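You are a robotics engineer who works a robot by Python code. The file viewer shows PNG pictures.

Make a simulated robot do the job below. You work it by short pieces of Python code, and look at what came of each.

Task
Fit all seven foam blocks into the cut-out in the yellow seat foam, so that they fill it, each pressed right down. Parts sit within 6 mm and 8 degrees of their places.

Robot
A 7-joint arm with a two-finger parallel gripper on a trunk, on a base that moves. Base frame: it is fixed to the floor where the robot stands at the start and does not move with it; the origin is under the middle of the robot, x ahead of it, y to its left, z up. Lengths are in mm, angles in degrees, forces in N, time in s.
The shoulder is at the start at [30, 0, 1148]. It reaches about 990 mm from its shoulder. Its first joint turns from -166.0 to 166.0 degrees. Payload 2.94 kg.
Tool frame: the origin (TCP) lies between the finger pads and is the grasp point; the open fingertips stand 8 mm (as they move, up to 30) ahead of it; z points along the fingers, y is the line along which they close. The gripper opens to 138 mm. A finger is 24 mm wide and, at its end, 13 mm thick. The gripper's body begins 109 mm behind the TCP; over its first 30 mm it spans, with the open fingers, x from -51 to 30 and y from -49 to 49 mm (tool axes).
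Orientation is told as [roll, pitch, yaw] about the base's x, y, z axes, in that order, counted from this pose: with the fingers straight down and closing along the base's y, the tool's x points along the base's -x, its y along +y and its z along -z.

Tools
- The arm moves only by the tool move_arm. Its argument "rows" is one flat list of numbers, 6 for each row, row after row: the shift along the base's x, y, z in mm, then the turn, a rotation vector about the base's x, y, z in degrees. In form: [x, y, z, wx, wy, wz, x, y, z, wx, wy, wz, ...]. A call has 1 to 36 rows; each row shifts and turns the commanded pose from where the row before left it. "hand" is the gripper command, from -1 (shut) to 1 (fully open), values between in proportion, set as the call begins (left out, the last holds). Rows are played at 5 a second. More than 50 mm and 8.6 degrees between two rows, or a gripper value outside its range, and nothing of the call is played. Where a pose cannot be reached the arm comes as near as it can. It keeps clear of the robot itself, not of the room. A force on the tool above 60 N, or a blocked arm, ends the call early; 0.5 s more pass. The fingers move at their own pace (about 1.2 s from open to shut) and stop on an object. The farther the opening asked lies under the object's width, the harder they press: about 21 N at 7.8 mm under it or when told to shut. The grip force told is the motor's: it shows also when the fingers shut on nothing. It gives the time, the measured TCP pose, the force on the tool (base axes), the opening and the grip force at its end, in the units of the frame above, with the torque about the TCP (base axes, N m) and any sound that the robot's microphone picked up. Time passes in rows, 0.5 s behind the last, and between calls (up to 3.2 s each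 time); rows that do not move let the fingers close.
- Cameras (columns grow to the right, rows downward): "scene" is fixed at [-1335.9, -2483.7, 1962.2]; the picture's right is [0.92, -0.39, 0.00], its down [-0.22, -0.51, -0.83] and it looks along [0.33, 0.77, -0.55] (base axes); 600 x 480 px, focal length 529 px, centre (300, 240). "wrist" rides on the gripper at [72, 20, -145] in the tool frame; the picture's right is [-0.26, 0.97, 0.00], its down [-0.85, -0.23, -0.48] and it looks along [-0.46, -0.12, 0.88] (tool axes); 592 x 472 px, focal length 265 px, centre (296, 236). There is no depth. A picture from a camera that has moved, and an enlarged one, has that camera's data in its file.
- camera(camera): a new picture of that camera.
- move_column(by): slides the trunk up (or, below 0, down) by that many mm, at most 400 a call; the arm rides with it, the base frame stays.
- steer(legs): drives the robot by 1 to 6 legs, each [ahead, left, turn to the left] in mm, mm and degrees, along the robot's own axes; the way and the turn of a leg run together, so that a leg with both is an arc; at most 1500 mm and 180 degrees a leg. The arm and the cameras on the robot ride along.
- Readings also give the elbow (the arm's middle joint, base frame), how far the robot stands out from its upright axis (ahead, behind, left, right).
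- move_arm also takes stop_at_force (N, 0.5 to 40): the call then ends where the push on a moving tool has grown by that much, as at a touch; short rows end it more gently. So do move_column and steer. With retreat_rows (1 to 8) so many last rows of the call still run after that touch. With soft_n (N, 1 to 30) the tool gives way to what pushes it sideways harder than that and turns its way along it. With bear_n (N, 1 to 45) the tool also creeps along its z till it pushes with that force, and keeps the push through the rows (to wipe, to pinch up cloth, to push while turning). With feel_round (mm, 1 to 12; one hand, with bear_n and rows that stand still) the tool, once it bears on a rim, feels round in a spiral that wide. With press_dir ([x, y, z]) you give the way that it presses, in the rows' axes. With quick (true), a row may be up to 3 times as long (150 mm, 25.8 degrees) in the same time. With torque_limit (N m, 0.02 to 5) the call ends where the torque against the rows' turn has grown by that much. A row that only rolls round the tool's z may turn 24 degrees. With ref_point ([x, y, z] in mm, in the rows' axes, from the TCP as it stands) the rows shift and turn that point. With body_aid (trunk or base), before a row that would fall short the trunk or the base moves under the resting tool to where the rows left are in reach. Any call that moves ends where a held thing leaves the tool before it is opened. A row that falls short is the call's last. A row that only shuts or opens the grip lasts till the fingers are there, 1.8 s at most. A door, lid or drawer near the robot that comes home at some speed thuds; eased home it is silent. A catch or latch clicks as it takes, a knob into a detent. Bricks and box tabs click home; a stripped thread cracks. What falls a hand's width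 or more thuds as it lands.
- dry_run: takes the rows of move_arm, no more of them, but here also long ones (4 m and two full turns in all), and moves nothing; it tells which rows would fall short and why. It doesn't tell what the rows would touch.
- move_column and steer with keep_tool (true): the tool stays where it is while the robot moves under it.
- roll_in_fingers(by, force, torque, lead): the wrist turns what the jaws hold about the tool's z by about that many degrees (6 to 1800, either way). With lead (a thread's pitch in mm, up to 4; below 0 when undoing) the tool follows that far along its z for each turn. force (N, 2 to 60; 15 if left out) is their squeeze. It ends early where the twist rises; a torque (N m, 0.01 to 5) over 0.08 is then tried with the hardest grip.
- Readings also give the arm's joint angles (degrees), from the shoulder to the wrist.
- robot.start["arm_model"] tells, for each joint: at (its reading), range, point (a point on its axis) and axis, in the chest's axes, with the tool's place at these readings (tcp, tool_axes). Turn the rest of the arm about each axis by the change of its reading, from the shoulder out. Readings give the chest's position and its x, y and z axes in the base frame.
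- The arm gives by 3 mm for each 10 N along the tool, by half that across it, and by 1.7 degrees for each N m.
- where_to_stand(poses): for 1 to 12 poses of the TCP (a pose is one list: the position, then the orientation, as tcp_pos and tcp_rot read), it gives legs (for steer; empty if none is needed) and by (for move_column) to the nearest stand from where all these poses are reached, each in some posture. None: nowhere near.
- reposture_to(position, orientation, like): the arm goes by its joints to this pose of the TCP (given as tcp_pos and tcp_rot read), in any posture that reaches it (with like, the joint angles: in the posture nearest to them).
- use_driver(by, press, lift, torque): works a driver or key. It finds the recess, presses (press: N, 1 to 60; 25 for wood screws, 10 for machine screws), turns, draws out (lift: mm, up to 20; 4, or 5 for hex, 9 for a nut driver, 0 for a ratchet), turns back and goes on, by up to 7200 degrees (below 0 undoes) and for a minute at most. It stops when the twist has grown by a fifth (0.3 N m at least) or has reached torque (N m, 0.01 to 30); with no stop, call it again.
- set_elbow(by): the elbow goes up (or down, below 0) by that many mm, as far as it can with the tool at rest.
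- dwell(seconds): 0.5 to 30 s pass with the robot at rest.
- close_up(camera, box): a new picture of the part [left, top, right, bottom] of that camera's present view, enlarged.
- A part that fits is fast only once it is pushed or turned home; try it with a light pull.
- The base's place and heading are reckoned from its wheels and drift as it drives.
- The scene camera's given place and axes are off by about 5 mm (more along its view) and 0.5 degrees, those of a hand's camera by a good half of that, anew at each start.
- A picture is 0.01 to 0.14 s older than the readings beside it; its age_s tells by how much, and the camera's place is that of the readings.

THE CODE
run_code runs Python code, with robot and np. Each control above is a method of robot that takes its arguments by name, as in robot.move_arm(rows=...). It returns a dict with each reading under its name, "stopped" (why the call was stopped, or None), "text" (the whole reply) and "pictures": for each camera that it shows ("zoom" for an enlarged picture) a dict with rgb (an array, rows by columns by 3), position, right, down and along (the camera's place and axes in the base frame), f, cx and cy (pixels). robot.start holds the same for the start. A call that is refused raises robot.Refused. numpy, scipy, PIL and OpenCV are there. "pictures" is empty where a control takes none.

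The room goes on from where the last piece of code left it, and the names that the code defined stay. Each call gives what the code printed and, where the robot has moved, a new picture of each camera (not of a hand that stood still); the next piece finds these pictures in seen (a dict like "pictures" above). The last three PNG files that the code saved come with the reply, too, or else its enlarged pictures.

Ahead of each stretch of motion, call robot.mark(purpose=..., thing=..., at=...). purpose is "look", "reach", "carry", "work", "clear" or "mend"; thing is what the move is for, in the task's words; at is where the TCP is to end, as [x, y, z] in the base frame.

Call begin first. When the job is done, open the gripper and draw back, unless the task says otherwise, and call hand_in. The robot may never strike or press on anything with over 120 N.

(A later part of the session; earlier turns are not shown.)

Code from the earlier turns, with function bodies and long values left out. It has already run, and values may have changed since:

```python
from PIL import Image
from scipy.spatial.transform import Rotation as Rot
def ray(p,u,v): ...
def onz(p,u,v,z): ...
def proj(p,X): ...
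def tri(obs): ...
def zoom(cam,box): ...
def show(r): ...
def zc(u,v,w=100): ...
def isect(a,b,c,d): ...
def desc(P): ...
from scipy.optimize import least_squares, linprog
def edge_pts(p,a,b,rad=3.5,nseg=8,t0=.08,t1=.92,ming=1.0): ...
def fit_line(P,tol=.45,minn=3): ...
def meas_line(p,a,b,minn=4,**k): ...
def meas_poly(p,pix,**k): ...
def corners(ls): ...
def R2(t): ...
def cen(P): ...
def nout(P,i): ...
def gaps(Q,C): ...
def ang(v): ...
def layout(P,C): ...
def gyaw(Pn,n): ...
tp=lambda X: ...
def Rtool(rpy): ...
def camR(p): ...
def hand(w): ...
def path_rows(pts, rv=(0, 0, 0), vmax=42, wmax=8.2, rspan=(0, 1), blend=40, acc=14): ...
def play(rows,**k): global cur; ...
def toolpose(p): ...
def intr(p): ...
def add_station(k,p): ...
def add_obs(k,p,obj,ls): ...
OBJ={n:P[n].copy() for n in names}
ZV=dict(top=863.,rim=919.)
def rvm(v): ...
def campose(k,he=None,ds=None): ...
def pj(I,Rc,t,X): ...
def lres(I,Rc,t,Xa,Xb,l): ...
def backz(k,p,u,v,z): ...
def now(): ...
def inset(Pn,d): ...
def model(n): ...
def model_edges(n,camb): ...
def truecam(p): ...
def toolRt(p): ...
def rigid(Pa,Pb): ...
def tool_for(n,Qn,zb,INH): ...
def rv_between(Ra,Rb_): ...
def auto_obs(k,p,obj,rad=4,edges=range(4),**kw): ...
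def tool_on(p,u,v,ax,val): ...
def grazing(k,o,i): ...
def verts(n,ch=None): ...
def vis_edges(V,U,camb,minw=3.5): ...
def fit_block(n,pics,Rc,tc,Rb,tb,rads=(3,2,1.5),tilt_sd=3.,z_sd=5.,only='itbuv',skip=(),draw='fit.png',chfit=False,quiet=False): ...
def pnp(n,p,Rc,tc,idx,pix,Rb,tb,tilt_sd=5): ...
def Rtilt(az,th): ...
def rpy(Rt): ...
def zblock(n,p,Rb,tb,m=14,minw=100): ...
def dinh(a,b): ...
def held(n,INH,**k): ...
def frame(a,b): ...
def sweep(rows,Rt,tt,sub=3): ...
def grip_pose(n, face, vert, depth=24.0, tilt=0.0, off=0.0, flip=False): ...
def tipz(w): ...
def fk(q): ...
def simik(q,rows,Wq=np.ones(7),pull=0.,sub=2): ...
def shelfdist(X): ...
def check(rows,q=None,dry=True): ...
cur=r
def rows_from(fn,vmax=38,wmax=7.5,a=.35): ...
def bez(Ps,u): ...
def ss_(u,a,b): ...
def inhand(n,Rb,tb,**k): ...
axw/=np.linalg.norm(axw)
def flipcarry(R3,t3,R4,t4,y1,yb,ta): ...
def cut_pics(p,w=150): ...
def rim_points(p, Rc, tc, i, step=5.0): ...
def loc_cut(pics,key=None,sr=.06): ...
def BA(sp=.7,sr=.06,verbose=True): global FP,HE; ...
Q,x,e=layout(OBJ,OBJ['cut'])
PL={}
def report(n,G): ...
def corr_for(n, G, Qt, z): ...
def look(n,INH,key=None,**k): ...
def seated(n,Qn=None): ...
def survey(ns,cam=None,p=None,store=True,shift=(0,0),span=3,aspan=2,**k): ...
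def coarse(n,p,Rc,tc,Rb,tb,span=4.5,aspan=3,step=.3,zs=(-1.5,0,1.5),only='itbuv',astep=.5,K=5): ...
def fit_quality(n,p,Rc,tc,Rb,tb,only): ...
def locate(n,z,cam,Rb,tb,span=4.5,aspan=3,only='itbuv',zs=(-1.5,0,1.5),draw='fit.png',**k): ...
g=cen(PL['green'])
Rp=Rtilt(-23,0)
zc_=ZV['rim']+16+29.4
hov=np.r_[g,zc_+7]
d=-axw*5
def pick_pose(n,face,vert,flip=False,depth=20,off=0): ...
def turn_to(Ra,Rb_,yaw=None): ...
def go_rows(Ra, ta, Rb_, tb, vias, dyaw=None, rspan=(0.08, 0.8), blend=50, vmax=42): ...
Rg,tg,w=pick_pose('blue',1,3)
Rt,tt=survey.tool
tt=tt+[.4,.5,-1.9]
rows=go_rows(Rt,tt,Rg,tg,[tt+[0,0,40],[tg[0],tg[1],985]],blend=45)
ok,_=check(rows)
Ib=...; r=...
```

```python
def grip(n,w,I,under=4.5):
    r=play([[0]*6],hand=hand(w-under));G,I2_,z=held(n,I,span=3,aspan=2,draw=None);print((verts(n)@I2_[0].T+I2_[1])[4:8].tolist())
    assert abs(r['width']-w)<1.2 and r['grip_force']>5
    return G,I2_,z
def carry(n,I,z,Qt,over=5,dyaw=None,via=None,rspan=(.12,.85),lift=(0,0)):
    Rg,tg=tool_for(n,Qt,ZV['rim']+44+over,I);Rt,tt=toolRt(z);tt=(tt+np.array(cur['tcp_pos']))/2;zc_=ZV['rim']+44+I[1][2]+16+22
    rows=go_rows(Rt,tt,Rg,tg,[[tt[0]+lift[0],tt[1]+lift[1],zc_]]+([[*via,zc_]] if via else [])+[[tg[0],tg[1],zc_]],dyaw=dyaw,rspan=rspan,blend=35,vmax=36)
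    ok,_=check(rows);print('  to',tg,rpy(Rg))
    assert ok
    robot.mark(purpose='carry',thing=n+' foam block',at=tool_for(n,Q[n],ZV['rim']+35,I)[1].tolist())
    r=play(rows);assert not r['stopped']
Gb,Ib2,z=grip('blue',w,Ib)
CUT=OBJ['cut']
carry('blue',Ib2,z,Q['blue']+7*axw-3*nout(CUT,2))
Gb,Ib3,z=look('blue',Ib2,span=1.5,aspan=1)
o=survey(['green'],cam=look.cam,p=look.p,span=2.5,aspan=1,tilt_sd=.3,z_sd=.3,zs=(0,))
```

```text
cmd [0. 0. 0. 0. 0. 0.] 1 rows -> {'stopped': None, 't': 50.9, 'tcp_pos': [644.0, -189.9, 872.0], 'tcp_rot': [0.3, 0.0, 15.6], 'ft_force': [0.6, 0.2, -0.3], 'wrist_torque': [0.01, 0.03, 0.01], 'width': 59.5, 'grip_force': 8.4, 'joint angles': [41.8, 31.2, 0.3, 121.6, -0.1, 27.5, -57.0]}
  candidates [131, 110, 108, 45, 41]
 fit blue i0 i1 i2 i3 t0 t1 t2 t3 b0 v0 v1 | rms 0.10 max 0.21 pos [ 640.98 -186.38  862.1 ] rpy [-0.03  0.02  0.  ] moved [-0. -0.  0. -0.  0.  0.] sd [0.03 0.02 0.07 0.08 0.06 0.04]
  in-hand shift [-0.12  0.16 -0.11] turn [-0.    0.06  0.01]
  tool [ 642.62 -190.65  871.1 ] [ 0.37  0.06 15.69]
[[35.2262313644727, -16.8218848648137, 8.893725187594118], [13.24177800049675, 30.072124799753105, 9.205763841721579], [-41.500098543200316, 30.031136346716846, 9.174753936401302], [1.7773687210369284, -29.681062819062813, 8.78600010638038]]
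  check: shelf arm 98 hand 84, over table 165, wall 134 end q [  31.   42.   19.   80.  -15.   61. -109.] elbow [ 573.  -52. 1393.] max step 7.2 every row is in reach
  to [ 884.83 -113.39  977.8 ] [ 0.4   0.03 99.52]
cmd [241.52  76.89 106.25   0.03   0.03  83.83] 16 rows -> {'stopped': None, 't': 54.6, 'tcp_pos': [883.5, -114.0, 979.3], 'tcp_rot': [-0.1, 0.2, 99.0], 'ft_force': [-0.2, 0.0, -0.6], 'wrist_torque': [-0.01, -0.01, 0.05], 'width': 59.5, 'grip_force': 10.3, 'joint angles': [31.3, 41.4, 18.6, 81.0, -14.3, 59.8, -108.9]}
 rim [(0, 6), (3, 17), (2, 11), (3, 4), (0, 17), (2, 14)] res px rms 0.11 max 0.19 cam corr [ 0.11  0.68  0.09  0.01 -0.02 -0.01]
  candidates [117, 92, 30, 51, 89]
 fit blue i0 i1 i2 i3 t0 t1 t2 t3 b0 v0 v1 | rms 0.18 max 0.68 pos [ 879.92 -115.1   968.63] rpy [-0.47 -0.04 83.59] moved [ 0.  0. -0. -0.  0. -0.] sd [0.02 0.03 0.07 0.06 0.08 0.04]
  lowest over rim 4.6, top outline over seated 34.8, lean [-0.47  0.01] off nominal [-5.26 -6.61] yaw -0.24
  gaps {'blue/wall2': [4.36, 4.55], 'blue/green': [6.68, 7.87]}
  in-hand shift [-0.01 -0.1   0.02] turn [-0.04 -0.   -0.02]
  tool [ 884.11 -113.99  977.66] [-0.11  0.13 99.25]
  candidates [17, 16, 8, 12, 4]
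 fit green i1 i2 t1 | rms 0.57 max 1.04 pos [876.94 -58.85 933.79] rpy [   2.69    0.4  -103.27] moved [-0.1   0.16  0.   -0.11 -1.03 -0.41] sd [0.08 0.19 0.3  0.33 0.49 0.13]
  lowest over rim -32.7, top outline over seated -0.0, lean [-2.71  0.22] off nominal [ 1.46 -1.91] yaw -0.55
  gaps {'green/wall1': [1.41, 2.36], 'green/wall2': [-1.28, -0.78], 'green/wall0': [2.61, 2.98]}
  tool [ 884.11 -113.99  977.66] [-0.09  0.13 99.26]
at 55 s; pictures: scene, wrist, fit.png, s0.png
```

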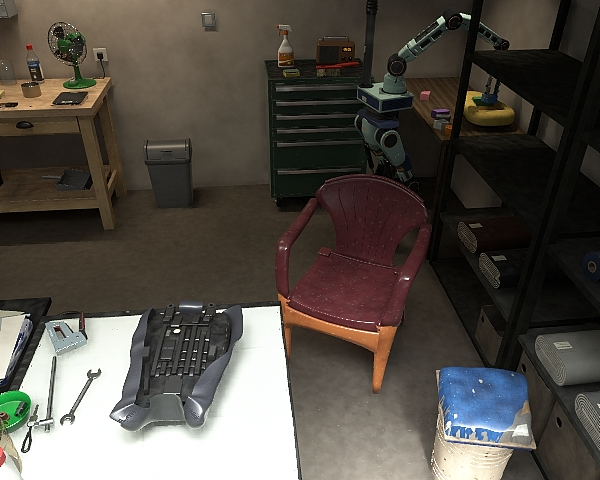

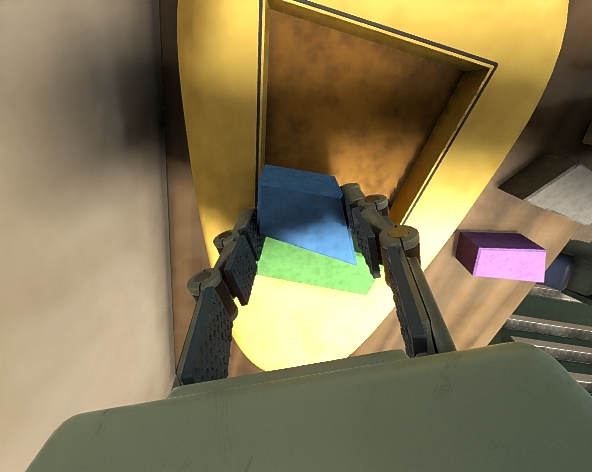

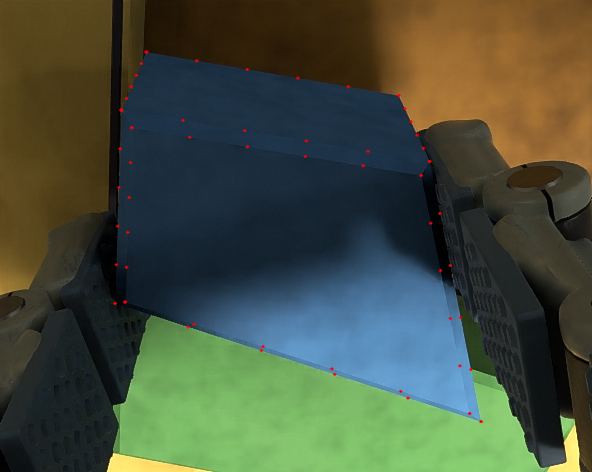

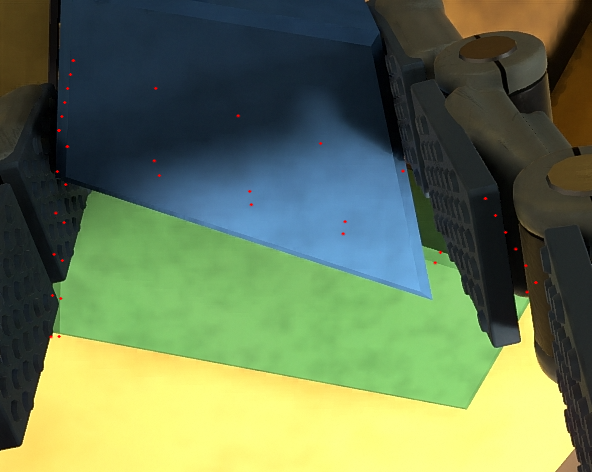

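```python
PL['green']=Q['green']+2*axw
c=corr_for('blue',Gb,Q['blue']-1.1*axw-.2*nout(CUT,2),z);print(c)
lat=np.r_[c[:2],0,0,0,0];rot=np.r_[0,0,c[2:]];dn=np.array([0,0,-1.,0,0,0])
rows=[rot+3.5*dn+.1*lat,4*dn+.15*lat,3.3*dn+.25*lat,1.7*dn+.25*lat,.15*lat,.1*lat,0*lat,0*lat]
r=play(rows,stop_at_force=3.5);print(r.get('mean force'))
Gb,Ib4,z=look('blue',Ib3,span=1.5,aspan=1)
zg=zblock('green',look.p,*seated('green'));Image.fromarray(zg['rgb']).save('a.png')
```

```text
[ 5.8   7.71 -0.03  0.01  0.47  0.24]
cmd [  5.8    7.71 -12.53   0.01   0.47   0.24] 8 rows -> {'stopped': "stopped in row 5: the force on the tool changed by as much as was asked; the commanded pose now lies on the row's line, as far along as the tool got", 't': 56.2, 'tcp_pos': [888.7, -108.0, 965.9], 'tcp_rot': [0.1, -0.2, 99.6], 'ft_force': [-0.4, -0.1, 1.9], 'wrist_torque': [0.03, -0.08, 0.0], 'width': 59.5, 'grip_force': 10.3, 'joint angles': [30.7, 42.9, 18.6, 80.4, -14.5, 59.3, -108.8]}
None
 rim [(0, 5), (3, 15), (2, 11), (0, 15), (0, 9), (2, 11)] res px rms 0.12 max 0.21 cam corr [-0.01  1.64 -0.65  0.03 -0.03  0.04]
  candidates [122, 35, 36, 91, 90]
 fit blue i0 i1 i2 i3 t0 t1 t2 t3 b0 v0 v1 | rms 0.26 max 0.97 pos [ 883.52 -110.4   957.04] rpy [-0.17 -0.29 84.1 ] moved [-0.  0. -0. -0. -0.  0.] sd [0.02 0.03 0.07 0.05 0.08 0.04]
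  lowest over rim -6.9, top outline over seated 23.2, lean [-0.2  -0.27] off nominal [-1.85 -1.72] yaw 0.27
  gaps {'blue/wall2': [2.09, 1.95], 'blue/green': [1.69, 1.35]}
  in-hand shift [ 0.01  0.   -0.02] turn [0.03 0.   0.01]
  tool [ 887.78 -109.33  966.  ] [ 0.14 -0.19 99.77]
at 56 s; pictures: scene, wrist, fit.png, a.png
```

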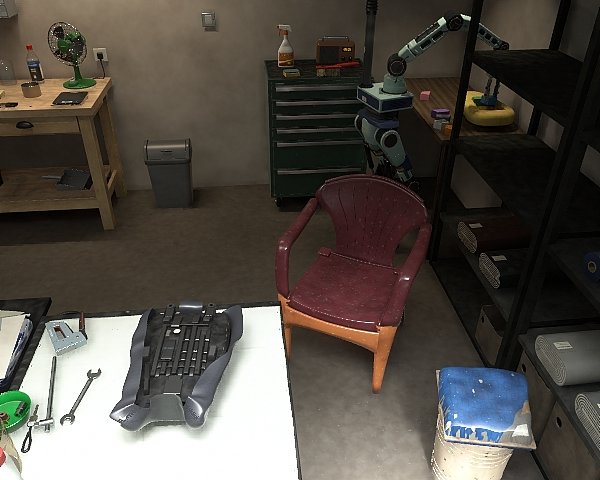

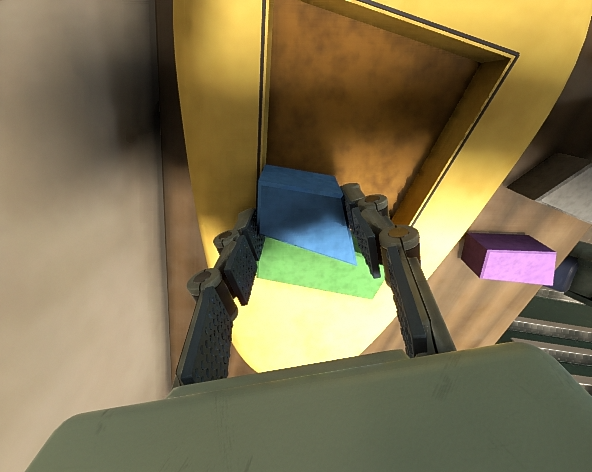

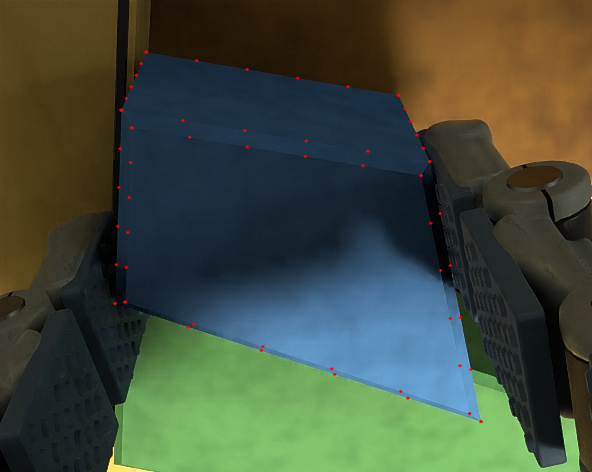

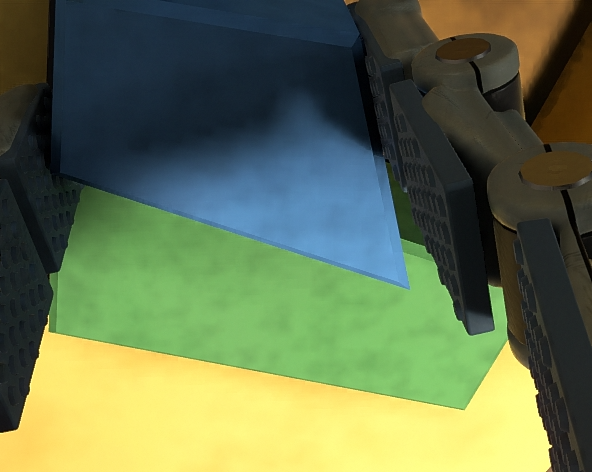

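```python
def dwell(sec=.5):
    global cur
    cur=robot.dwell(seconds=sec);print('dwell',{k:cur.get(k) for k in('tcp_pos','mean force','wrist_torque','width','grip_force')});return cur
print(r['text']);dwell()
Gb,Ib4,z=look('blue',Ib3,span=1.5,aspan=1,draw=None)
man=[((0,1),(70,335),(450,406)),((5,6),(51,285),(49,328)),((1,2),(59,285),(57,330)),((3,0),(470,402),(503,348)),((6,7),(404,239),(426,246)),((2,3),(406,250),(430,258))]
ob=[(e,meas_line(zg,a,b,rad=2.5,nseg=4,minn=3)) for e,a,b in man];print([(e,None if l is None else l.round(1).tolist()) for e,l in ob]);ob=[o for o in ob if o[1] is not None]
G0=seated('green');Vg=verts('green')
def f(x,ts):
    X=Vg@(rvm(x[3:])@G0[0]).T+G0[1]+x[:3];return np.r_[np.concatenate([lres(intr(zg),*look.cam,X[e[0]],X[e[1]],l) for e,l in ob])/.25,x/[10,10,ts,ts,ts,5]]
for ts in(.05,3):
    o=least_squares(f,np.zeros(6),args=(ts,));print(o.x,o.fun[:-6]*.25);report('green',(rvm(o.x[3:])@G0[0],G0[1]+o.x[:3]))
S9=zoom('scene',[450,70,520,126]);Image.fromarray(S9['rgb']).save('a.png')
```

```text
t: 56.2
tcp_pos: [888.7, -108.0, 965.9]
tcp_rot: [0.1, -0.2, 99.6]
ft_force: [-0.4, -0.1, 1.9]
wrist_torque: [0.03, -0.08, 0.0]
width: 59.5
grip_force: 10.3
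joint angles: [30.7, 42.9, 18.6, 80.4, -14.5, 59.3, -108.8]
elbow: [579.9, -52.5, 1391.7]
joints allow a turn about the tool's z of: [320.0, -90.0]
trunk travel left (down, up): [-369.0, 85.0]
robot x, y, heading: [310.6, 75.5, -0.2]
stands out: [630.0, 283.0, 283.0, 285.0]
chest position: [308.7, 77.5, 1148.3]
chest axes: [[1.0, 0.0007, 0.0002], [-0.0007, 1.0, -0.0001], [-0.0002, 0.0001, 1.0]]
stops so far: 1
stopped in row 5: the force on the tool changed by as much as was asked; the commanded pose now lies on the row's line, as far along as the tool got
dwell {'tcp_pos': [888.6, -108.2, 965.9], 'mean force': [-0.24, 0.6, 2.86], 'wrist_torque': [0.05, -0.09, 0.01], 'width': 59.5, 'grip_force': 10.4}
 rim [(0, 5), (3, 15), (2, 11), (0, 15), (0, 9), (2, 11)] res px rms 0.12 max 0.20 cam corr [-0.06  1.69 -0.77  0.03 -0.04  0.05]
  candidates [122, 38, 40, 91, 89]
 fit blue i0 i1 i2 i3 t0 t1 t2 t3 b0 v0 v1 | rms 0.31 max 1.02 pos [ 883.39 -110.55  957.02] rpy [-0.17 -0.29 84.11] moved [ 0.  0. -0.  0. -0.  0.] sd [0.02 0.03 0.07 0.05 0.08 0.04]
  lowest over rim -6.9, top outline over seated 23.2, lean [-0.2  -0.27] off nominal [-1.97 -1.87] yaw 0.27
  gaps {'blue/wall2': [2.19, 2.05], 'blue/green': [1.88, 1.54]}
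  in-hand shift [ 0.01  0.   -0.03] turn [ 0.03 -0.    0.01]
  tool [ 887.65 -109.49  965.98] [ 0.13 -0.19 99.77]
[((0, 1), [[140.1, 349.4], [379.4, 394.5]]), ((5, 6), [[53.2, 293.1], [47.6, 320.0]]), ((1, 2), [[57.3, 293.3], [56.5, 321.6]]), ((3, 0), [[475.9, 391.9], [496.8, 357.9]]), ((6, 7), [[407.9, 240.7], [421.8, 245.3]]), ((2, 3), None)]
[ 0.08 -0.43  0.3   0.2   0.1   0.89] [-0.48 -0.94  2.58 -2.53 -1.19 -1.27 -1.19 -1.32 -0.92 -0.84]
  lowest over rim -29.9, top outline over seated 0.3, lean [ 0.1 -0.2] off nominal [-0.61 -2.2 ] yaw 0.89
  gaps {'green/wall1': [3.75, 2.12], 'green/wall2': [1.05, 0.23], 'green/wall0': [1.3, 0.72]}
[-0.46 -1.52  1.95  0.2  -1.23 -0.38] [-0.17  0.31  3.03 -1.33 -1.24 -0.54 -0.32  0.22  0.09  0.  ]
  lowest over rim -29.3, top outline over seated 2.0, lean [-1.23 -0.19] off nominal [-0.22 -3.29] yaw -0.38
  gaps {'green/wall1': [3.44, 4.08], 'green/wall2': [0.09, 0.44], 'green/wall0': [1.66, 1.94]}
at 57 s; pictures: scene, wrist, a.png
```

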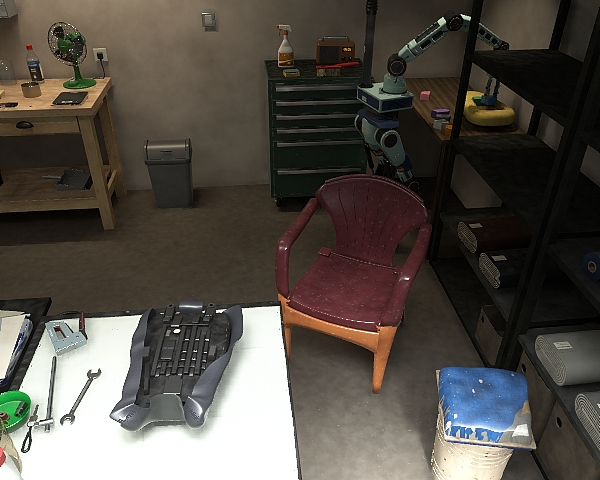

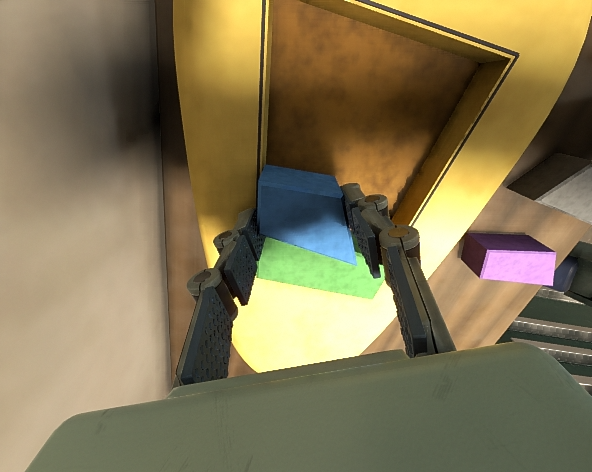

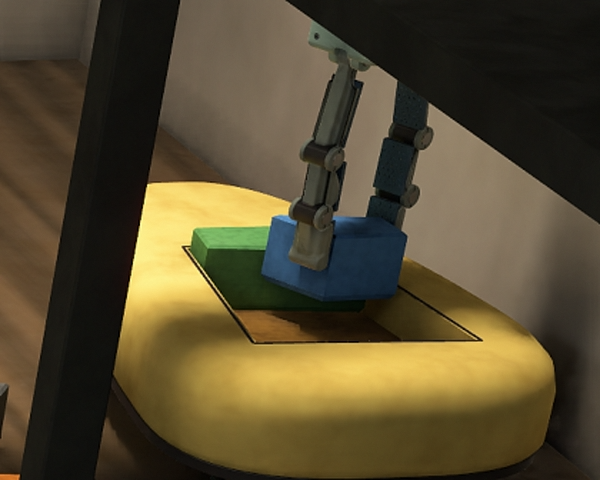

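```python
c=corr_for('blue',Gb,Q['blue']-1.1*axw-.2*nout(CUT,2),z);print(c)
lat=np.r_[c[:2],0,0,0,0];rot=np.r_[0,0,c[2:]]
rows=[rot-2.2*dn,.4*lat,.35*lat,.25*lat,0*lat,0*lat]
r=play(rows,stop_at_force=5);print(r.get('mean force'))
Gb,Ib4,z=look('blue',Ib3,span=1.5,aspan=1,draw=None)
zg=zblock('green',look.p,*seated('green'));Image.fromarray(zg['rgb']).save('a.png')
```

```text
[ 2.29  3.17 -0.01 -0.27  0.2  -0.27]
cmd [ 2.29  3.17  2.19 -0.27  0.2  -0.27] 6 rows -> {'stopped': None, 't': 58.0, 'tcp_pos': [888.8, -106.5, 968.4], 'tcp_rot': [0.7, 0.3, 99.2], 'ft_force': [0.2, -0.5, 0.2], 'wrist_torque': [0.0, -0.03, 0.02], 'width': 59.5, 'grip_force': 10.3, 'joint angles': [29.6, 43.1, 18.2, 79.7, -15.0, 60.1, -107.5]}
[0.04, -0.06, 0.03]
 rim [(0, 6), (3, 12), (0, 15), (2, 14), (0, 10), (2, 11)] res px rms 0.11 max 0.23 cam corr [-0.47  1.13  0.75  0.04 -0.02  0.06]
  candidates [119, 49, 89, 88, 16]
 fit blue i0 i1 i2 i3 t0 t1 t2 t3 b0 v0 v1 | rms 0.07 max 0.12 pos [ 885.2  -107.46  957.64] rpy [ 0.34  0.38 83.57] moved [-0.    0.   -0.01 -0.01 -0.02 -0.01] sd [0.02 0.03 0.07 0.05 0.07 0.04]
  lowest over rim -6.4, top outline over seated 23.8, lean [0.38 0.34] off nominal [-0.57  0.8 ] yaw -0.26
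  gaps {'blue/wall2': [1.24, 1.43], 'blue/green': [-1.55, -1.21]}
  in-hand shift [ 0.    0.01 -0.02] turn [0.05 0.01 0.02]
  tool [ 889.64 -106.37  966.55] [ 0.84  0.31 99.25]
at 58 s; pictures: scene, wrist, a.png
```

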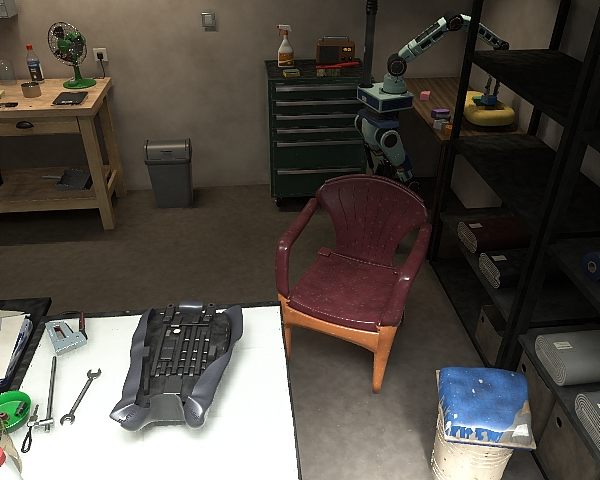

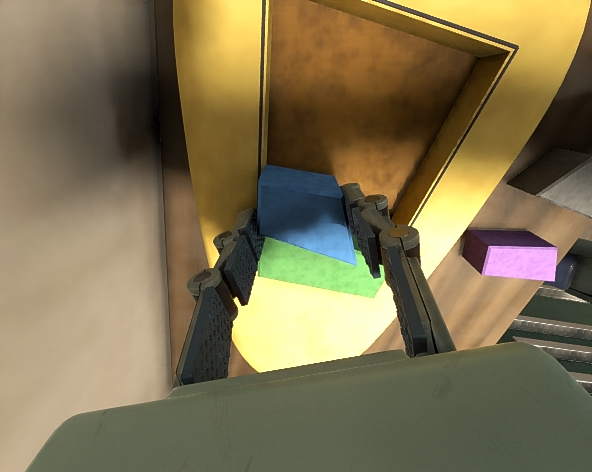

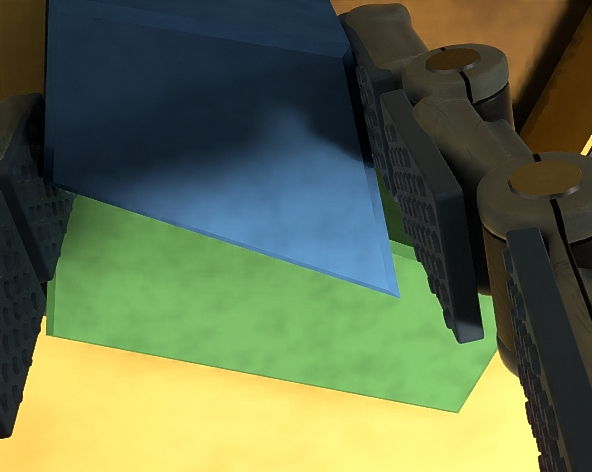

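```python
r=play([[1.1,.7,0,0,0,0],[0]*6,[0]*6],stop_at_force=4);print(r.get('mean force'))
Gb,Ib4,z=look('blue',Ib3,span=1.2,aspan=.5,draw=None)
tt=toolRt(z)[1];robot.mark(purpose='clear',thing='blue foam block',at=(tt+[0,0,8]).tolist())
r=play([[0]*6],hand=hand(w+4))
r=play([[0,0,4,0,0,0],[0,0,3,0,0,0]])
o=survey(['blue'],span=4.5,aspan=4,tilt_sd=2);print(r['text'][-200:])
```

```text
cmd [1.1 0.7 0.  0.  0.  0. ] 3 rows -> {'stopped': None, 't': 58.8, 'tcp_pos': [891.6, -105.6, 967.3], 'tcp_rot': [0.7, 0.3, 99.2], 'ft_force': [-0.6, 0.2, 0.1], 'wrist_torque': [-0.01, 0.0, 0.03], 'width': 59.5, 'grip_force': 10.8, 'joint angles': [29.5, 43.3, 18.2, 79.4, -15.0, 60.2, -107.5]}
[-0.4, -0.23, 0.13]
 rim [(0, 6), (3, 12), (0, 16), (2, 14), (0, 8)] res px rms 0.12 max 0.20 cam corr [ 0.03  0.54 -1.04  0.04 -0.04 -0.  ]
  candidates [116, 88, 88, 81, 80]
 fit blue i0 i1 i2 i3 t0 t1 t2 t3 b0 v0 v1 | rms 0.09 max 0.21 pos [ 886.45 -106.77  957.78] rpy [ 0.33  0.43 83.64] moved [-0.01  0.01 -0.01 -0.   -0.02 -0.01] sd [0.02 0.03 0.07 0.06 0.08 0.04]
  lowest over rim -6.3, top outline over seated 24.0, lean [0.38 0.39] off nominal [0.68 1.45] yaw -0.19
  gaps {'blue/wall2': [0.15, 0.3], 'blue/green': [-2.64, -2.38]}
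  in-hand shift [ 0.    0.01 -0.01] turn [0.04 0.   0.01]
  tool [ 890.75 -105.68  966.69] [ 0.83  0.36 99.31]
cmd [0. 0. 0. 0. 0. 0.] 1 rows -> {'stopped': None, 't': 59.4, 'tcp_pos': [890.4, -104.5, 967.7], 'tcp_rot': [0.7, 0.3, 99.2], 'ft_force': [-0.3, 0.1, -0.7], 'wrist_torque': [-0.02, -0.01, -0.02], 'width': 64.0, 'grip_force': 0.1, 'joint angles': [29.4, 43.3, 18.2, 79.4, -15.0, 60.3, -107.4]}
cmd [0. 0. 7. 0. 0. 0.] 2 rows -> {'stopped': None, 't': 60.1, 'tcp_pos': [890.4, -105.1, 976.1], 'tcp_rot': [0.7, 0.3, 99.2], 'ft_force': [0.7, 0.0, 0.4], 'wrist_torque': [-0.01, -0.01, 0.03], 'width': 64.0, 'grip_force': 0.1, 'joint angles': [29.4, 42.8, 18.3, 79.1, -14.8, 61.1, -107.5]}
 rim [(2, 3), (0, 7), (3, 13), (0, 17), (2, 11), (2, 13)] res px rms 1.27 max 3.68 cam corr [-0.22  0.98 -1.28 -0.01 -0.02  0.05]
  candidates [91, 20, 51, 47, 69]
 fit blue i0 i1 i2 i3 t0 t1 t2 t3 | rms 0.15 max 0.36 pos [ 886.05 -106.74  933.53] rpy [ 0.    0.13 83.9 ] moved [ 0.   -0.02  0.04 -0.03 -0.03 -0.01] sd [0.02 0.05 0.13 0.2  0.25 0.05]
  lowest over rim -30.3, top outline over seated -0.3, lean [0.02 0.12] off nominal [0.53 1.67] yaw 0.07
  gaps {'blue/wall2': [0.39, 0.38], 'blue/green': [-2.56, -2.64]}
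  tool [ 891.27 -104.54  973.95] [ 0.82  0.4  99.3 ]
x, y, heading: [310.6, 75.4, -0.2]
stands out: [637.0, 283.0, 283.0, 283.0]
chest position: [308.9, 77.3, 1148.3]
chest axes: [[1.0, 0.0006, 0.0], [-0.0006, 1.0, 0.0], [0.0, 0.0, 1.0]]
stops so far: 1
at 60 s; pictures: scene, wrist, s0.png
```

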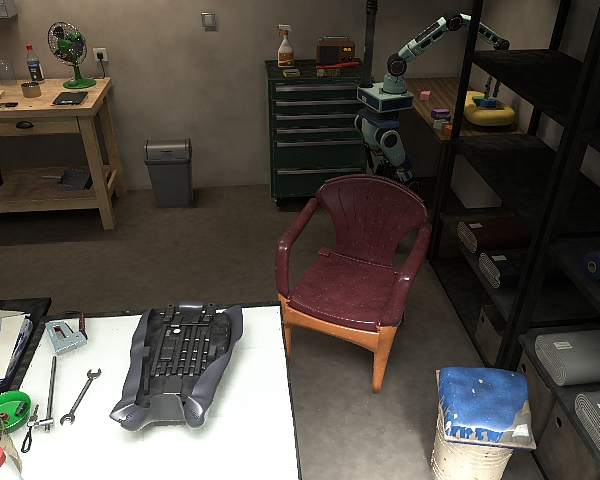

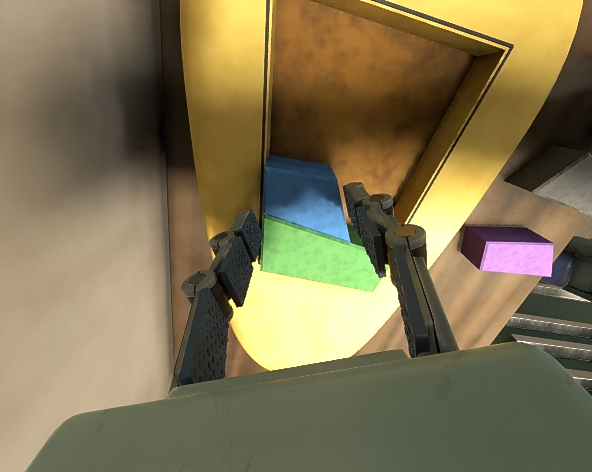

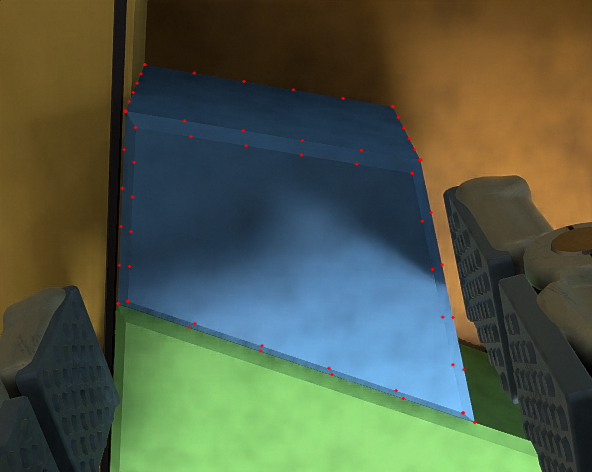

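```python
o=survey(['green'],cam=survey.cam,p=survey.p,shift=-2.3*axw,span=2,aspan=1.5,tilt_sd=1)
def press(n,wd=10,F=8):
    Rt,tt=survey.tool;g=cen(PL[n]);zc_=ZV['rim']+16+29.5;d=g-tt[:2];h=tt[2]-zc_
    robot.mark(purpose='work',thing=n+' foam block',at=[*g.tolist(),float(zc_)])
    k=max(3,int(np.ceil(np.linalg.norm(d)/5)))
    rows=[[*(d/k),-(h-5)/k,0,0,0]]*k+[[0,0,-2,0,0,0]]*6
    r=play(rows,hand=hand(wd),stop_at_force=F);return r
r=press('blue')
for n in ['pink','grey','orange','purple','white']:
    L=OBJ[n]-cen(OBJ[n])
    for fc in range(4):
        nf=nout(L,fc);h=-(L-L[fc])@nf;v=int(h.argmax());e=L[(fc+1)%4]-L[fc];Le=np.linalg.norm(e);e/=Le;sp=(L[v]-L[fc])@e
        if 0<sp<Le:
            an=[np.degrees(np.arcsin((h[v]-h[k%4])/np.linalg.norm(L[v]-L[k%4]))) for k in(v-1,v+1)];yaw=rpy(grip_pose(n,fc,v)[0])[2]
            print(n,'face',fc,'vert',v,'w %.1f at %.1f of %.1f com off %.1f angles %.0f %.0f'%(h[v],sp,Le,L[v]@e,*an),'yaw %.0f -> %.0f'%(yaw,yaw+rigid(OBJ[n],Q[n])))
```

```text
candidates [45, 42, 29, 24, 31]
 fit green i1 i2 t1 t2 | rms 0.11 max 0.18 pos [876.9  -59.16 939.57] rpy [   0.03   -0.19 -102.74] moved [-0.19 -0.47  1.09 -0.05  0.02 -0.  ] sd [0.5  1.2  2.91 0.93 0.34 0.12]
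  lowest over rim -24.4, top outline over seated 5.8, lean [0.01 0.19] off nominal [-0.48 -2.19] yaw 0.01
  gaps {'green/wall1': [2.86, 2.8], 'green/wall2': [0.67, 0.66], 'green/wall0': [1.09, 1.1], 'blue/green': [-2.85, -2.91]}
  tool [ 891.27 -104.54  973.95] [ 0.82  0.4  99.3 ]
cmd [ -5.22  -2.2  -15.64   0.     0.     0.  ] 9 rows -> {'stopped': "stopped in row 9: the force on the tool changed by as much as was asked; the commanded pose now lies on the row's line, as far along as the tool got", 't': 62.5, 'tcp_pos': [886.9, -106.2, 967.3], 'tcp_rot': [0.8, 0.2, 99.1], 'ft_force': [-0.4, 0.0, 1.9], 'wrist_torque': [-0.01, -0.04, 0.0], 'width': 10.4, 'grip_force': 0.2, 'joint angles': [29.9, 42.8, 18.2, 80.7, -14.9, 59.4, -107.6]}
pink face 0 vert 3 w 70.3 at 11.0 of 57.9 com off -17.7 angles 34 81 yaw 131 -> 65
pink face 1 vert 0 w 57.9 at 2.0 of 39.7 com off -26.4 angles 11 88 yaw 39 -> -26
pink face 2 vert 0 w 64.5 at 24.8 of 55.0 com off 8.5 angles 65 34 yaw -15 -> -81
pink face 3 vert 1 w 57.2 at 62.2 of 71.2 com off 22.6 angles 81 11 yaw -130 -> -196
grey face 1 vert 3 w 50.0 at 63.7 of 86.5 com off 25.7 angles 66 9 yaw -26 -> -16
grey face 2 vert 1 w 78.7 at 35.8 of 55.0 com off -4.0 angles 15 66 yaw -140 -> -130
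orange face 0 vert 3 w 62.6 at 17.0 of 55.2 com off -16.3 angles 28 75 yaw 122 -> 50
orange face 2 vert 0 w 63.1 at 46.0 of 60.9 com off 17.2 angles 77 28 yaw -30 -> -102
orange face 3 vert 2 w 59.3 at 14.0 of 64.9 com off -17.7 angles 9 77 yaw -133 -> -205
purple face 0 vert 2 w 80.8 at 8.6 of 50.6 com off 0.3 angles 63 14 yaw 105 -> 93
purple face 1 vert 0 w 44.9 at 23.4 of 91.1 com off -29.0 angles 5 63 yaw -13 -> -25
white face 0 vert 2 w 62.7 at 24.3 of 50.7 com off 9.2 angles 67 27 yaw 113 -> 273
white face 1 vert 3 w 50.3 at 64.2 of 68.1 com off 26.1 angles 86 5 yaw -0 -> 160
white face 2 vert 1 w 67.9 at 5.1 of 50.5 com off -19.6 angles 27 86 yaw -95 -> 65
white face 3 vert 2 w 50.5 at 0.2 of 44.7 com off -28.0 angles 5 90 yaw 175 -> 335
at 63 s; pictures: scene, wrist, s0.png
```

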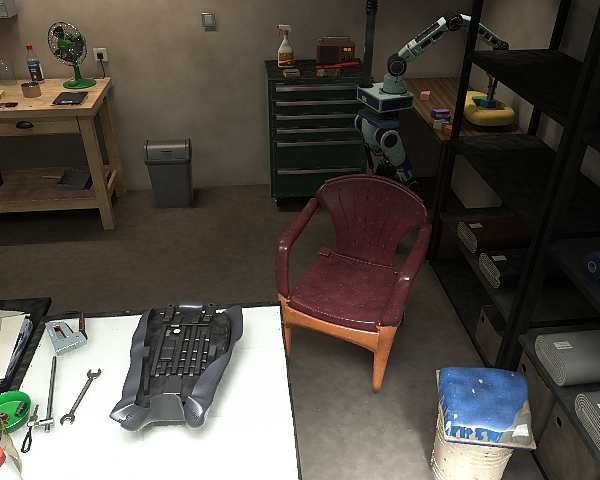

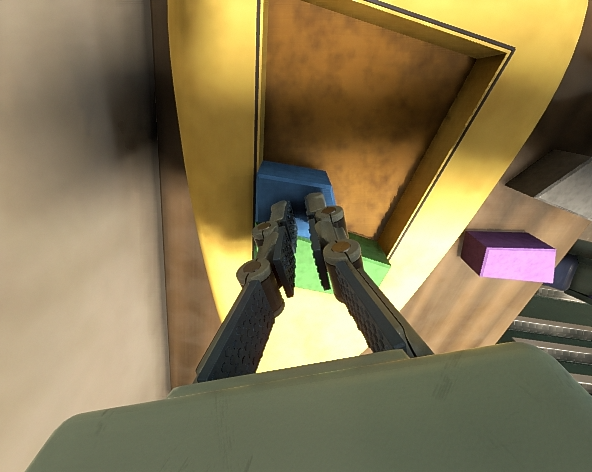

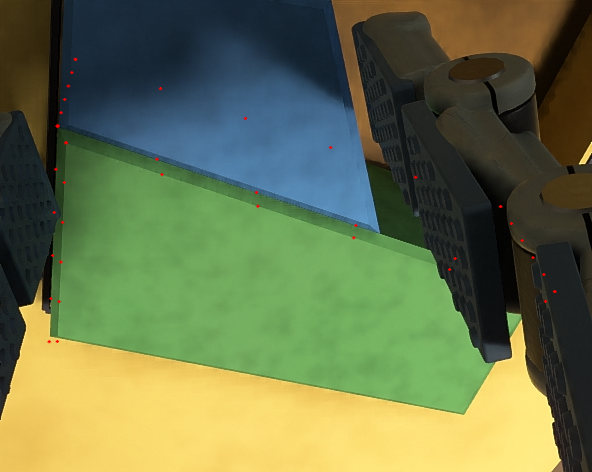

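```python
PL['green']=Q['green']-.55*axw
def here_pose():
    p=robot.camera(camera='wrist')['pictures']['wrist'];Rt,tt=toolRt(p);return Rt,(tt+np.array(cur['tcp_pos'])-[.4,.3,.8])/2
def reach(n,face,vert,flip=False,extra=20,dyaw=None,depth=19,off=0,rspan=(.08,.8),via=None,go=True):
    Rg,tg,w=pick_pose(n,face,vert,flip,depth,off);Rt,tt=here_pose()
    rows=go_rows(Rt,tt,Rg,tg,[tt+[0,0,38]]+([[*via,995]] if via else [])+[[tg[0],tg[1],985]],blend=45,dyaw=dyaw,rspan=rspan)
    rows=np.vstack([[0,0,4,0,0,0],rows]);rows[1,2]-=4
    ok,_=check(rows)
    if not go: return
    assert ok
    robot.mark(purpose='reach',thing=n+' foam block',at=tg.tolist())
    r=play(rows,hand=hand(w+extra));assert not r['stopped']
    G,I,z=inhand(n,np.eye(3),np.r_[cen(OBJ[n]),ZV['top']],span=3,aspan=1);print((verts(n)@I[0].T+I[1])[4:8]);return w,I,z
def reach(n,face,vert,flip=False,extra=20,dyaw=None,depth=19,off=0,rspan=(.08,.8),via=None,go=True):
    Rg,tg,w=pick_pose(n,face,vert,flip,depth,off);Rt,tt=here_pose()
    rows=go_rows(Rt,tt+[0,0,10],Rg,tg,[tt+[0,0,38]]+([[*via,995]] if via else [])+[[tg[0],tg[1],985]],blend=45,dyaw=dyaw,rspan=rspan)
    ok,_=check(np.vstack([[0,0,10,0,0,0],rows]))
    if not go: return
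    assert ok
    robot.mark(purpose='reach',thing=n+' foam block',at=tg.tolist())
    play([[0,0,10,0,0,0]])   # fingertips off the pressed block before they open
    r=play(rows,hand=hand(w+extra));assert not r['stopped']
    G,I,z=inhand(n,np.eye(3),np.r_[cen(OBJ[n]),ZV['top']],span=3,aspan=1);print((verts(n)@I[0].T+I[1])[4:8]);return w,I,z
w,Ip,z=reach('pink',2,0,flip=True)
```

```text
pink w 64.5 yaw 165.2 place yaw 99.4 tcp [760.99 323.97 872.9 ] com in tool [-8.48 -6.53 10.31]
  check: shelf arm 221 hand 195, over table 161, wall 134 end q [  -6.   44.   32.  105.  -33.   41. -108.] elbow [ 607.  123. 1387.] max step 5.1 every row is in reach
cmd [ 0.  0. 10.  0.  0.  0.] 1 rows -> {'stopped': None, 't': 63.2, 'tcp_pos': [884.9, -107.1, 975.9], 'tcp_rot': [0.8, 0.2, 99.2], 'ft_force': [0.9, 0.0, -0.5], 'wrist_torque': [0.01, 0.04, 0.03], 'width': 10.4, 'grip_force': 0.1, 'joint angles': [30.1, 41.9, 18.4, 80.7, -14.7, 60.3, -107.8]}
cmd [-125.65  431.27 -103.25    0.84    0.15   65.94] 17 rows -> {'stopped': None, 't': 67.1, 'tcp_pos': [760.2, 322.4, 872.0], 'tcp_rot': [0.1, -0.1, 165.2], 'ft_force': [-0.1, 1.5, 0.1], 'wrist_torque': [0.05, 0.0, 0.01], 'width': 84.2, 'grip_force': 0.1, 'joint angles': [-5.9, 43.9, 32.0, 104.6, -33.5, 41.6, -108.5]}
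  candidates [103, 77, 55, 73, 50]
 fit pink i0 i2 i3 t0 t2 t3 b3 v0 v3 | rms 0.16 max 0.44 pos [755.89 333.96 862.11] rpy [-0.06 -0.18 -0.04] moved [-0.  0. -0. -0. -0. -0.] sd [0.03 0.03 0.09 0.08 0.07 0.04]
[[  0.63  29.53  10.19]
 [-47.41  -2.84  10.32]
 [-24.15 -34.95  10.1 ]
 [ 30.8  -34.91   9.83]]
at 67 s; pictures: scene, wrist, fit.png
```

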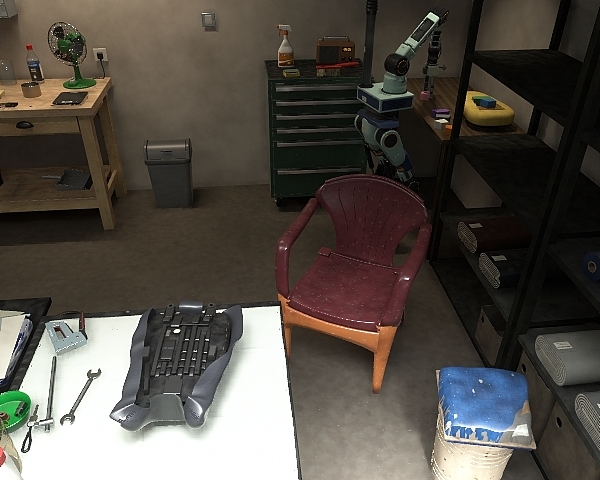

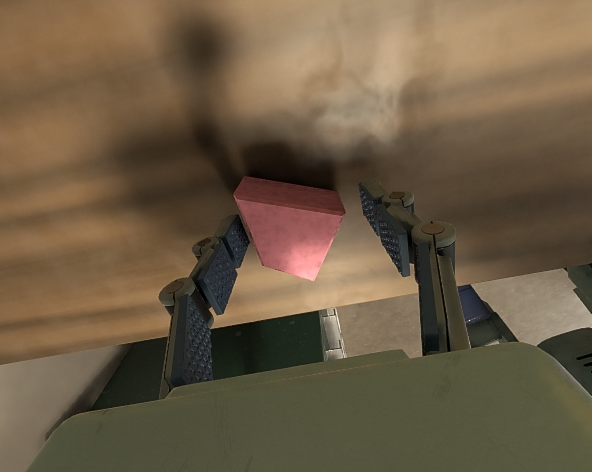

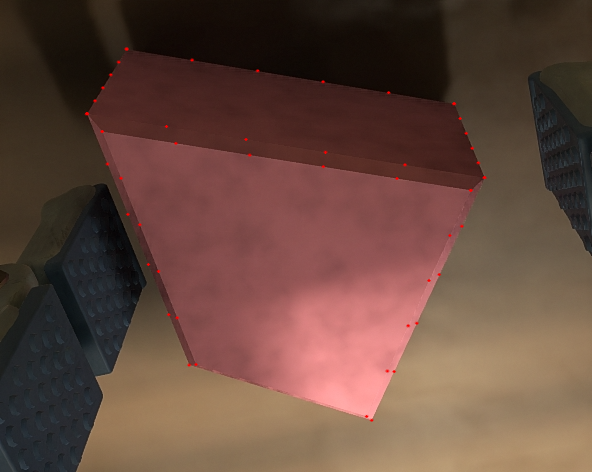

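```python
Gp,Ip2,z=grip('pink',w,Ip)
def outdir(n,i,j):
    d=-(nout(Q[n],i)+nout(Q[n],j));return d/np.linalg.norm(d)
od=outdir('pink',0,2);print(od)
carry('pink',Ip2,z,Q['pink']+5*od,over=21)
Gp,Ip3,z=look('pink',Ip2,span=1.5,aspan=1)
```

```text
cmd [0. 0. 0. 0. 0. 0.] 1 rows -> {'stopped': None, 't': 68.1, 'tcp_pos': [760.4, 322.5, 872.4], 'tcp_rot': [0.2, -0.1, 165.2], 'ft_force': [0.5, -0.5, 1.0], 'wrist_torque': [0.0, 0.0, -0.01], 'width': 64.8, 'grip_force': 9.7, 'joint angles': [-5.9, 43.8, 32.0, 104.6, -33.5, 41.7, -108.5]}
  candidates [96, 78, 75, 46, 49]
 fit pink i0 i2 i3 t0 t2 t3 b3 v0 v3 | rms 0.20 max 0.75 pos [754.51 331.34 862.83] rpy [ 0.24 -0.17  0.03] moved [-0.    0.   -0.    0.01 -0.   -0.  ] sd [0.03 0.03 0.09 0.08 0.07 0.04]
  in-hand shift [-0.76  2.97 -0.35] turn [ 0.33 -0.11 -0.07]
  tool [761.24 323.13 872.6 ] [  0.24  -0.06 165.24]
[[-0.0876602609234709, 32.49290142906714, 10.075541620294935], [-48.16599240014381, 0.17879080394614544, 9.923728842061884], [-24.945266324712946, -31.959673816887136, 9.564284947350936], [30.006874789397315, -31.982877427877742, 9.402820584250694]]
[-0.13 -0.99]
  check: shelf arm 216 hand 177, over table 166, wall 194 end q [  35.   32.   19.   94.  -12.   56. -111.] elbow [ 527.  -40. 1435.] max step 4.2 every row is in reach
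  to [ 824.2  -105.65  994.59] [ 0.52 -0.17 99.4 ]
cmd [  63.38 -428.46  122.09    0.06    0.29  -65.84] 18 rows -> {'stopped': None, 't': 72.2, 'tcp_pos': [823.8, -104.8, 993.9], 'tcp_rot': [0.4, 0.2, 99.3], 'ft_force': [-0.2, 0.3, -0.1], 'wrist_torque': [-0.01, 0.01, 0.01], 'width': 64.8, 'grip_force': 10.1, 'joint angles': [34.5, 31.9, 19.0, 94.9, -12.4, 55.6, -110.2]}
 rim [(2, 12), (3, 10), (0, 11), (3, 8), (2, 10), (0, 11)] res px rms 0.08 max 0.19 cam corr [-0.03  0.68 -0.97  0.   -0.01 -0.03]
  candidates [98, 58, 72, 47, 24]
 fit pink i0 i2 i3 t0 t2 t3 b3 v0 v3 | rms 0.20 max 0.62 pos [828.48 -96.13 982.24] rpy [ -0.01  -0.38 -65.9 ] moved [-0.    0.   -0.    0.   -0.01 -0.  ] sd [0.03 0.04 0.09 0.06 0.09 0.04]
  lowest over rim 18.2, top outline over seated 48.4, lean [-0.15  0.35] off nominal [-0.97 -5.2 ] yaw -0.09
  gaps {'pink/wall0': [1.86, 1.88], 'pink/blue': [3.63, 3.82], 'pink/green': [6.7, 6.78]}
  in-hand shift [-0.04 -0.02  0.1 ] turn [-0.04  0.01 -0.01]
  tool [ 823.68 -105.63  992.15] [ 0.39  0.19 99.31]
at 72 s; pictures: scene, wrist, fit.png
```

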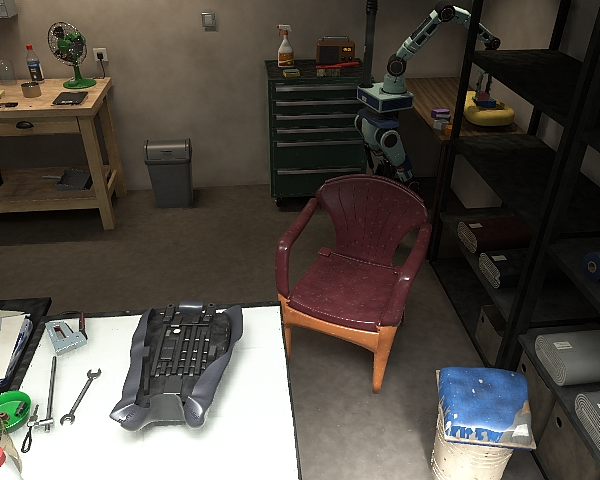

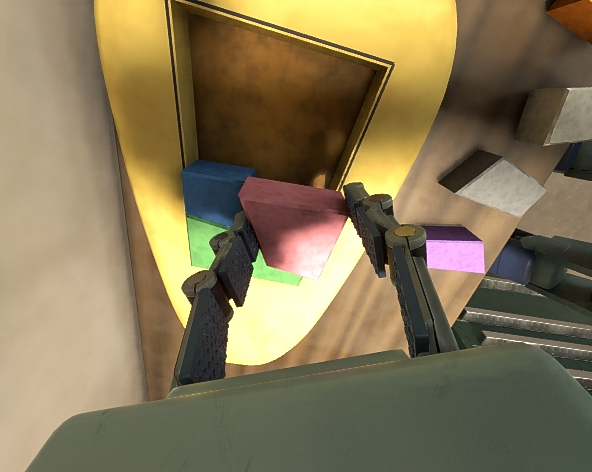

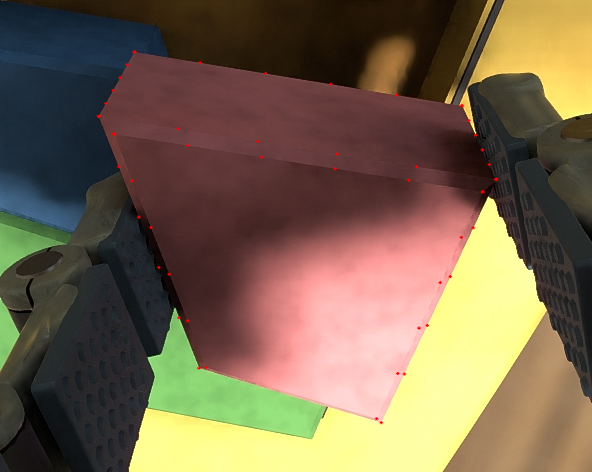

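```python
def target(n,goal=.35,goals={}):
    c0=cen(Q[n]);mk=lambda x:(Q[n]-c0)@R2(np.radians(x[2])).T+c0+x[:2]
    gg=lambda x:{k:v for k,v in gaps({**PL,n:mk(x)},OBJ['cut']).items() if n in k}
    o=least_squares(lambda x:np.concatenate([np.array(v)-goals.get(k[0] if k[1]==n else k[1],goal) for k,v in gg(x).items()]),np.zeros(3))
    print('  target',o.x,{'/'.join(k):np.round(v,2).tolist() for k,v in gg(o.x).items()});return mk(o.x)
def insert(n,G,I,z,Qt,over=23.7,F=4,late=True):
    c=corr_for(n,G,Qt,z);h=G[1][2]-ZV['rim']-14-over;lat=np.r_[c[:2],0,0,0,0];rot=np.r_[0,0,c[2:]]
    if np.abs(c[3:]).max()<.45:
        X=verts(n)@G[0].T+G[1];lat[:2]=cen(Qt)-cen(X[8:12,:2]);rot*=0
    k=int(np.ceil((h-3)/4.5))
    if late: rows=[dn*(h-3)/k+(rot if i==0 else 0)+.3*lat/k for i in range(k)]+[2.2*dn+.25*lat,.8*dn+.25*lat,.2*lat,0*lat,0*lat]
    else: rows=[dn*(h-3)/k+((rot+lat) if i==0 else 0) for i in range(k)]+[2.2*dn,.8*dn,0*lat,0*lat]
    r=play(rows,stop_at_force=F);print('  mean force',r.get('mean force'))
    return look(n,I,span=1.5,aspan=1)
Tp=target('pink')
Gp,Ip4,z=insert('pink',Gp,Ip3,z,Tp)
```

```text
target [0.8  1.41 0.24] {'pink/wall0': [0.89, 0.58], 'pink/blue': [0.88, 0.76], 'pink/green': [0.16, 0.01]}
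cmd [  1.77   6.6  -24.73   0.     0.     0.  ] 10 rows -> {'stopped': None, 't': 74.4, 'tcp_pos': [825.5, -99.0, 969.8], 'tcp_rot': [0.2, -0.2, 99.2], 'ft_force': [-0.5, -1.7, 0.0], 'wrist_torque': [-0.08, 0.04, 0.07], 'width': 64.8, 'grip_force': 10.2, 'joint angles': [33.8, 33.8, 18.7, 96.1, -12.9, 52.5, -109.2]}
  mean force [-0.38, -0.77, -0.23]
 rim [(0, 6), (3, 12), (0, 11), (2, 11), (2, 8)] res px rms 0.10 max 0.24 cam corr [ 0.61  1.16 -1.56  0.04 -0.01 -0.  ]
  candidates [98, 25, 52, 69, 24]
 fit pink i0 i2 i3 t0 t2 t3 b3 v0 v3 | rms 0.34 max 1.19 pos [829.96 -89.54 958.85] rpy [  0.2   -0.17 -65.9 ] moved [-0.  0. -0. -0.  0.  0.] sd [0.03 0.04 0.09 0.07 0.13 0.05]
  lowest over rim -5.1, top outline over seated 25.0, lean [-0.25  0.08] off nominal [0.59 1.59] yaw -0.09
  gaps {'pink/wall0': [0.46, 0.47], 'pink/blue': [0.97, 1.16], 'pink/green': [-0.07, 0.01]}
  in-hand shift [-0.    0.01 -0.01] turn [-0.06  0.02 -0.02]
  tool [825.16 -99.18 968.63] [ 0.19 -0.09 99.29]
at 74 s; pictures: scene, wrist, fit.png
```

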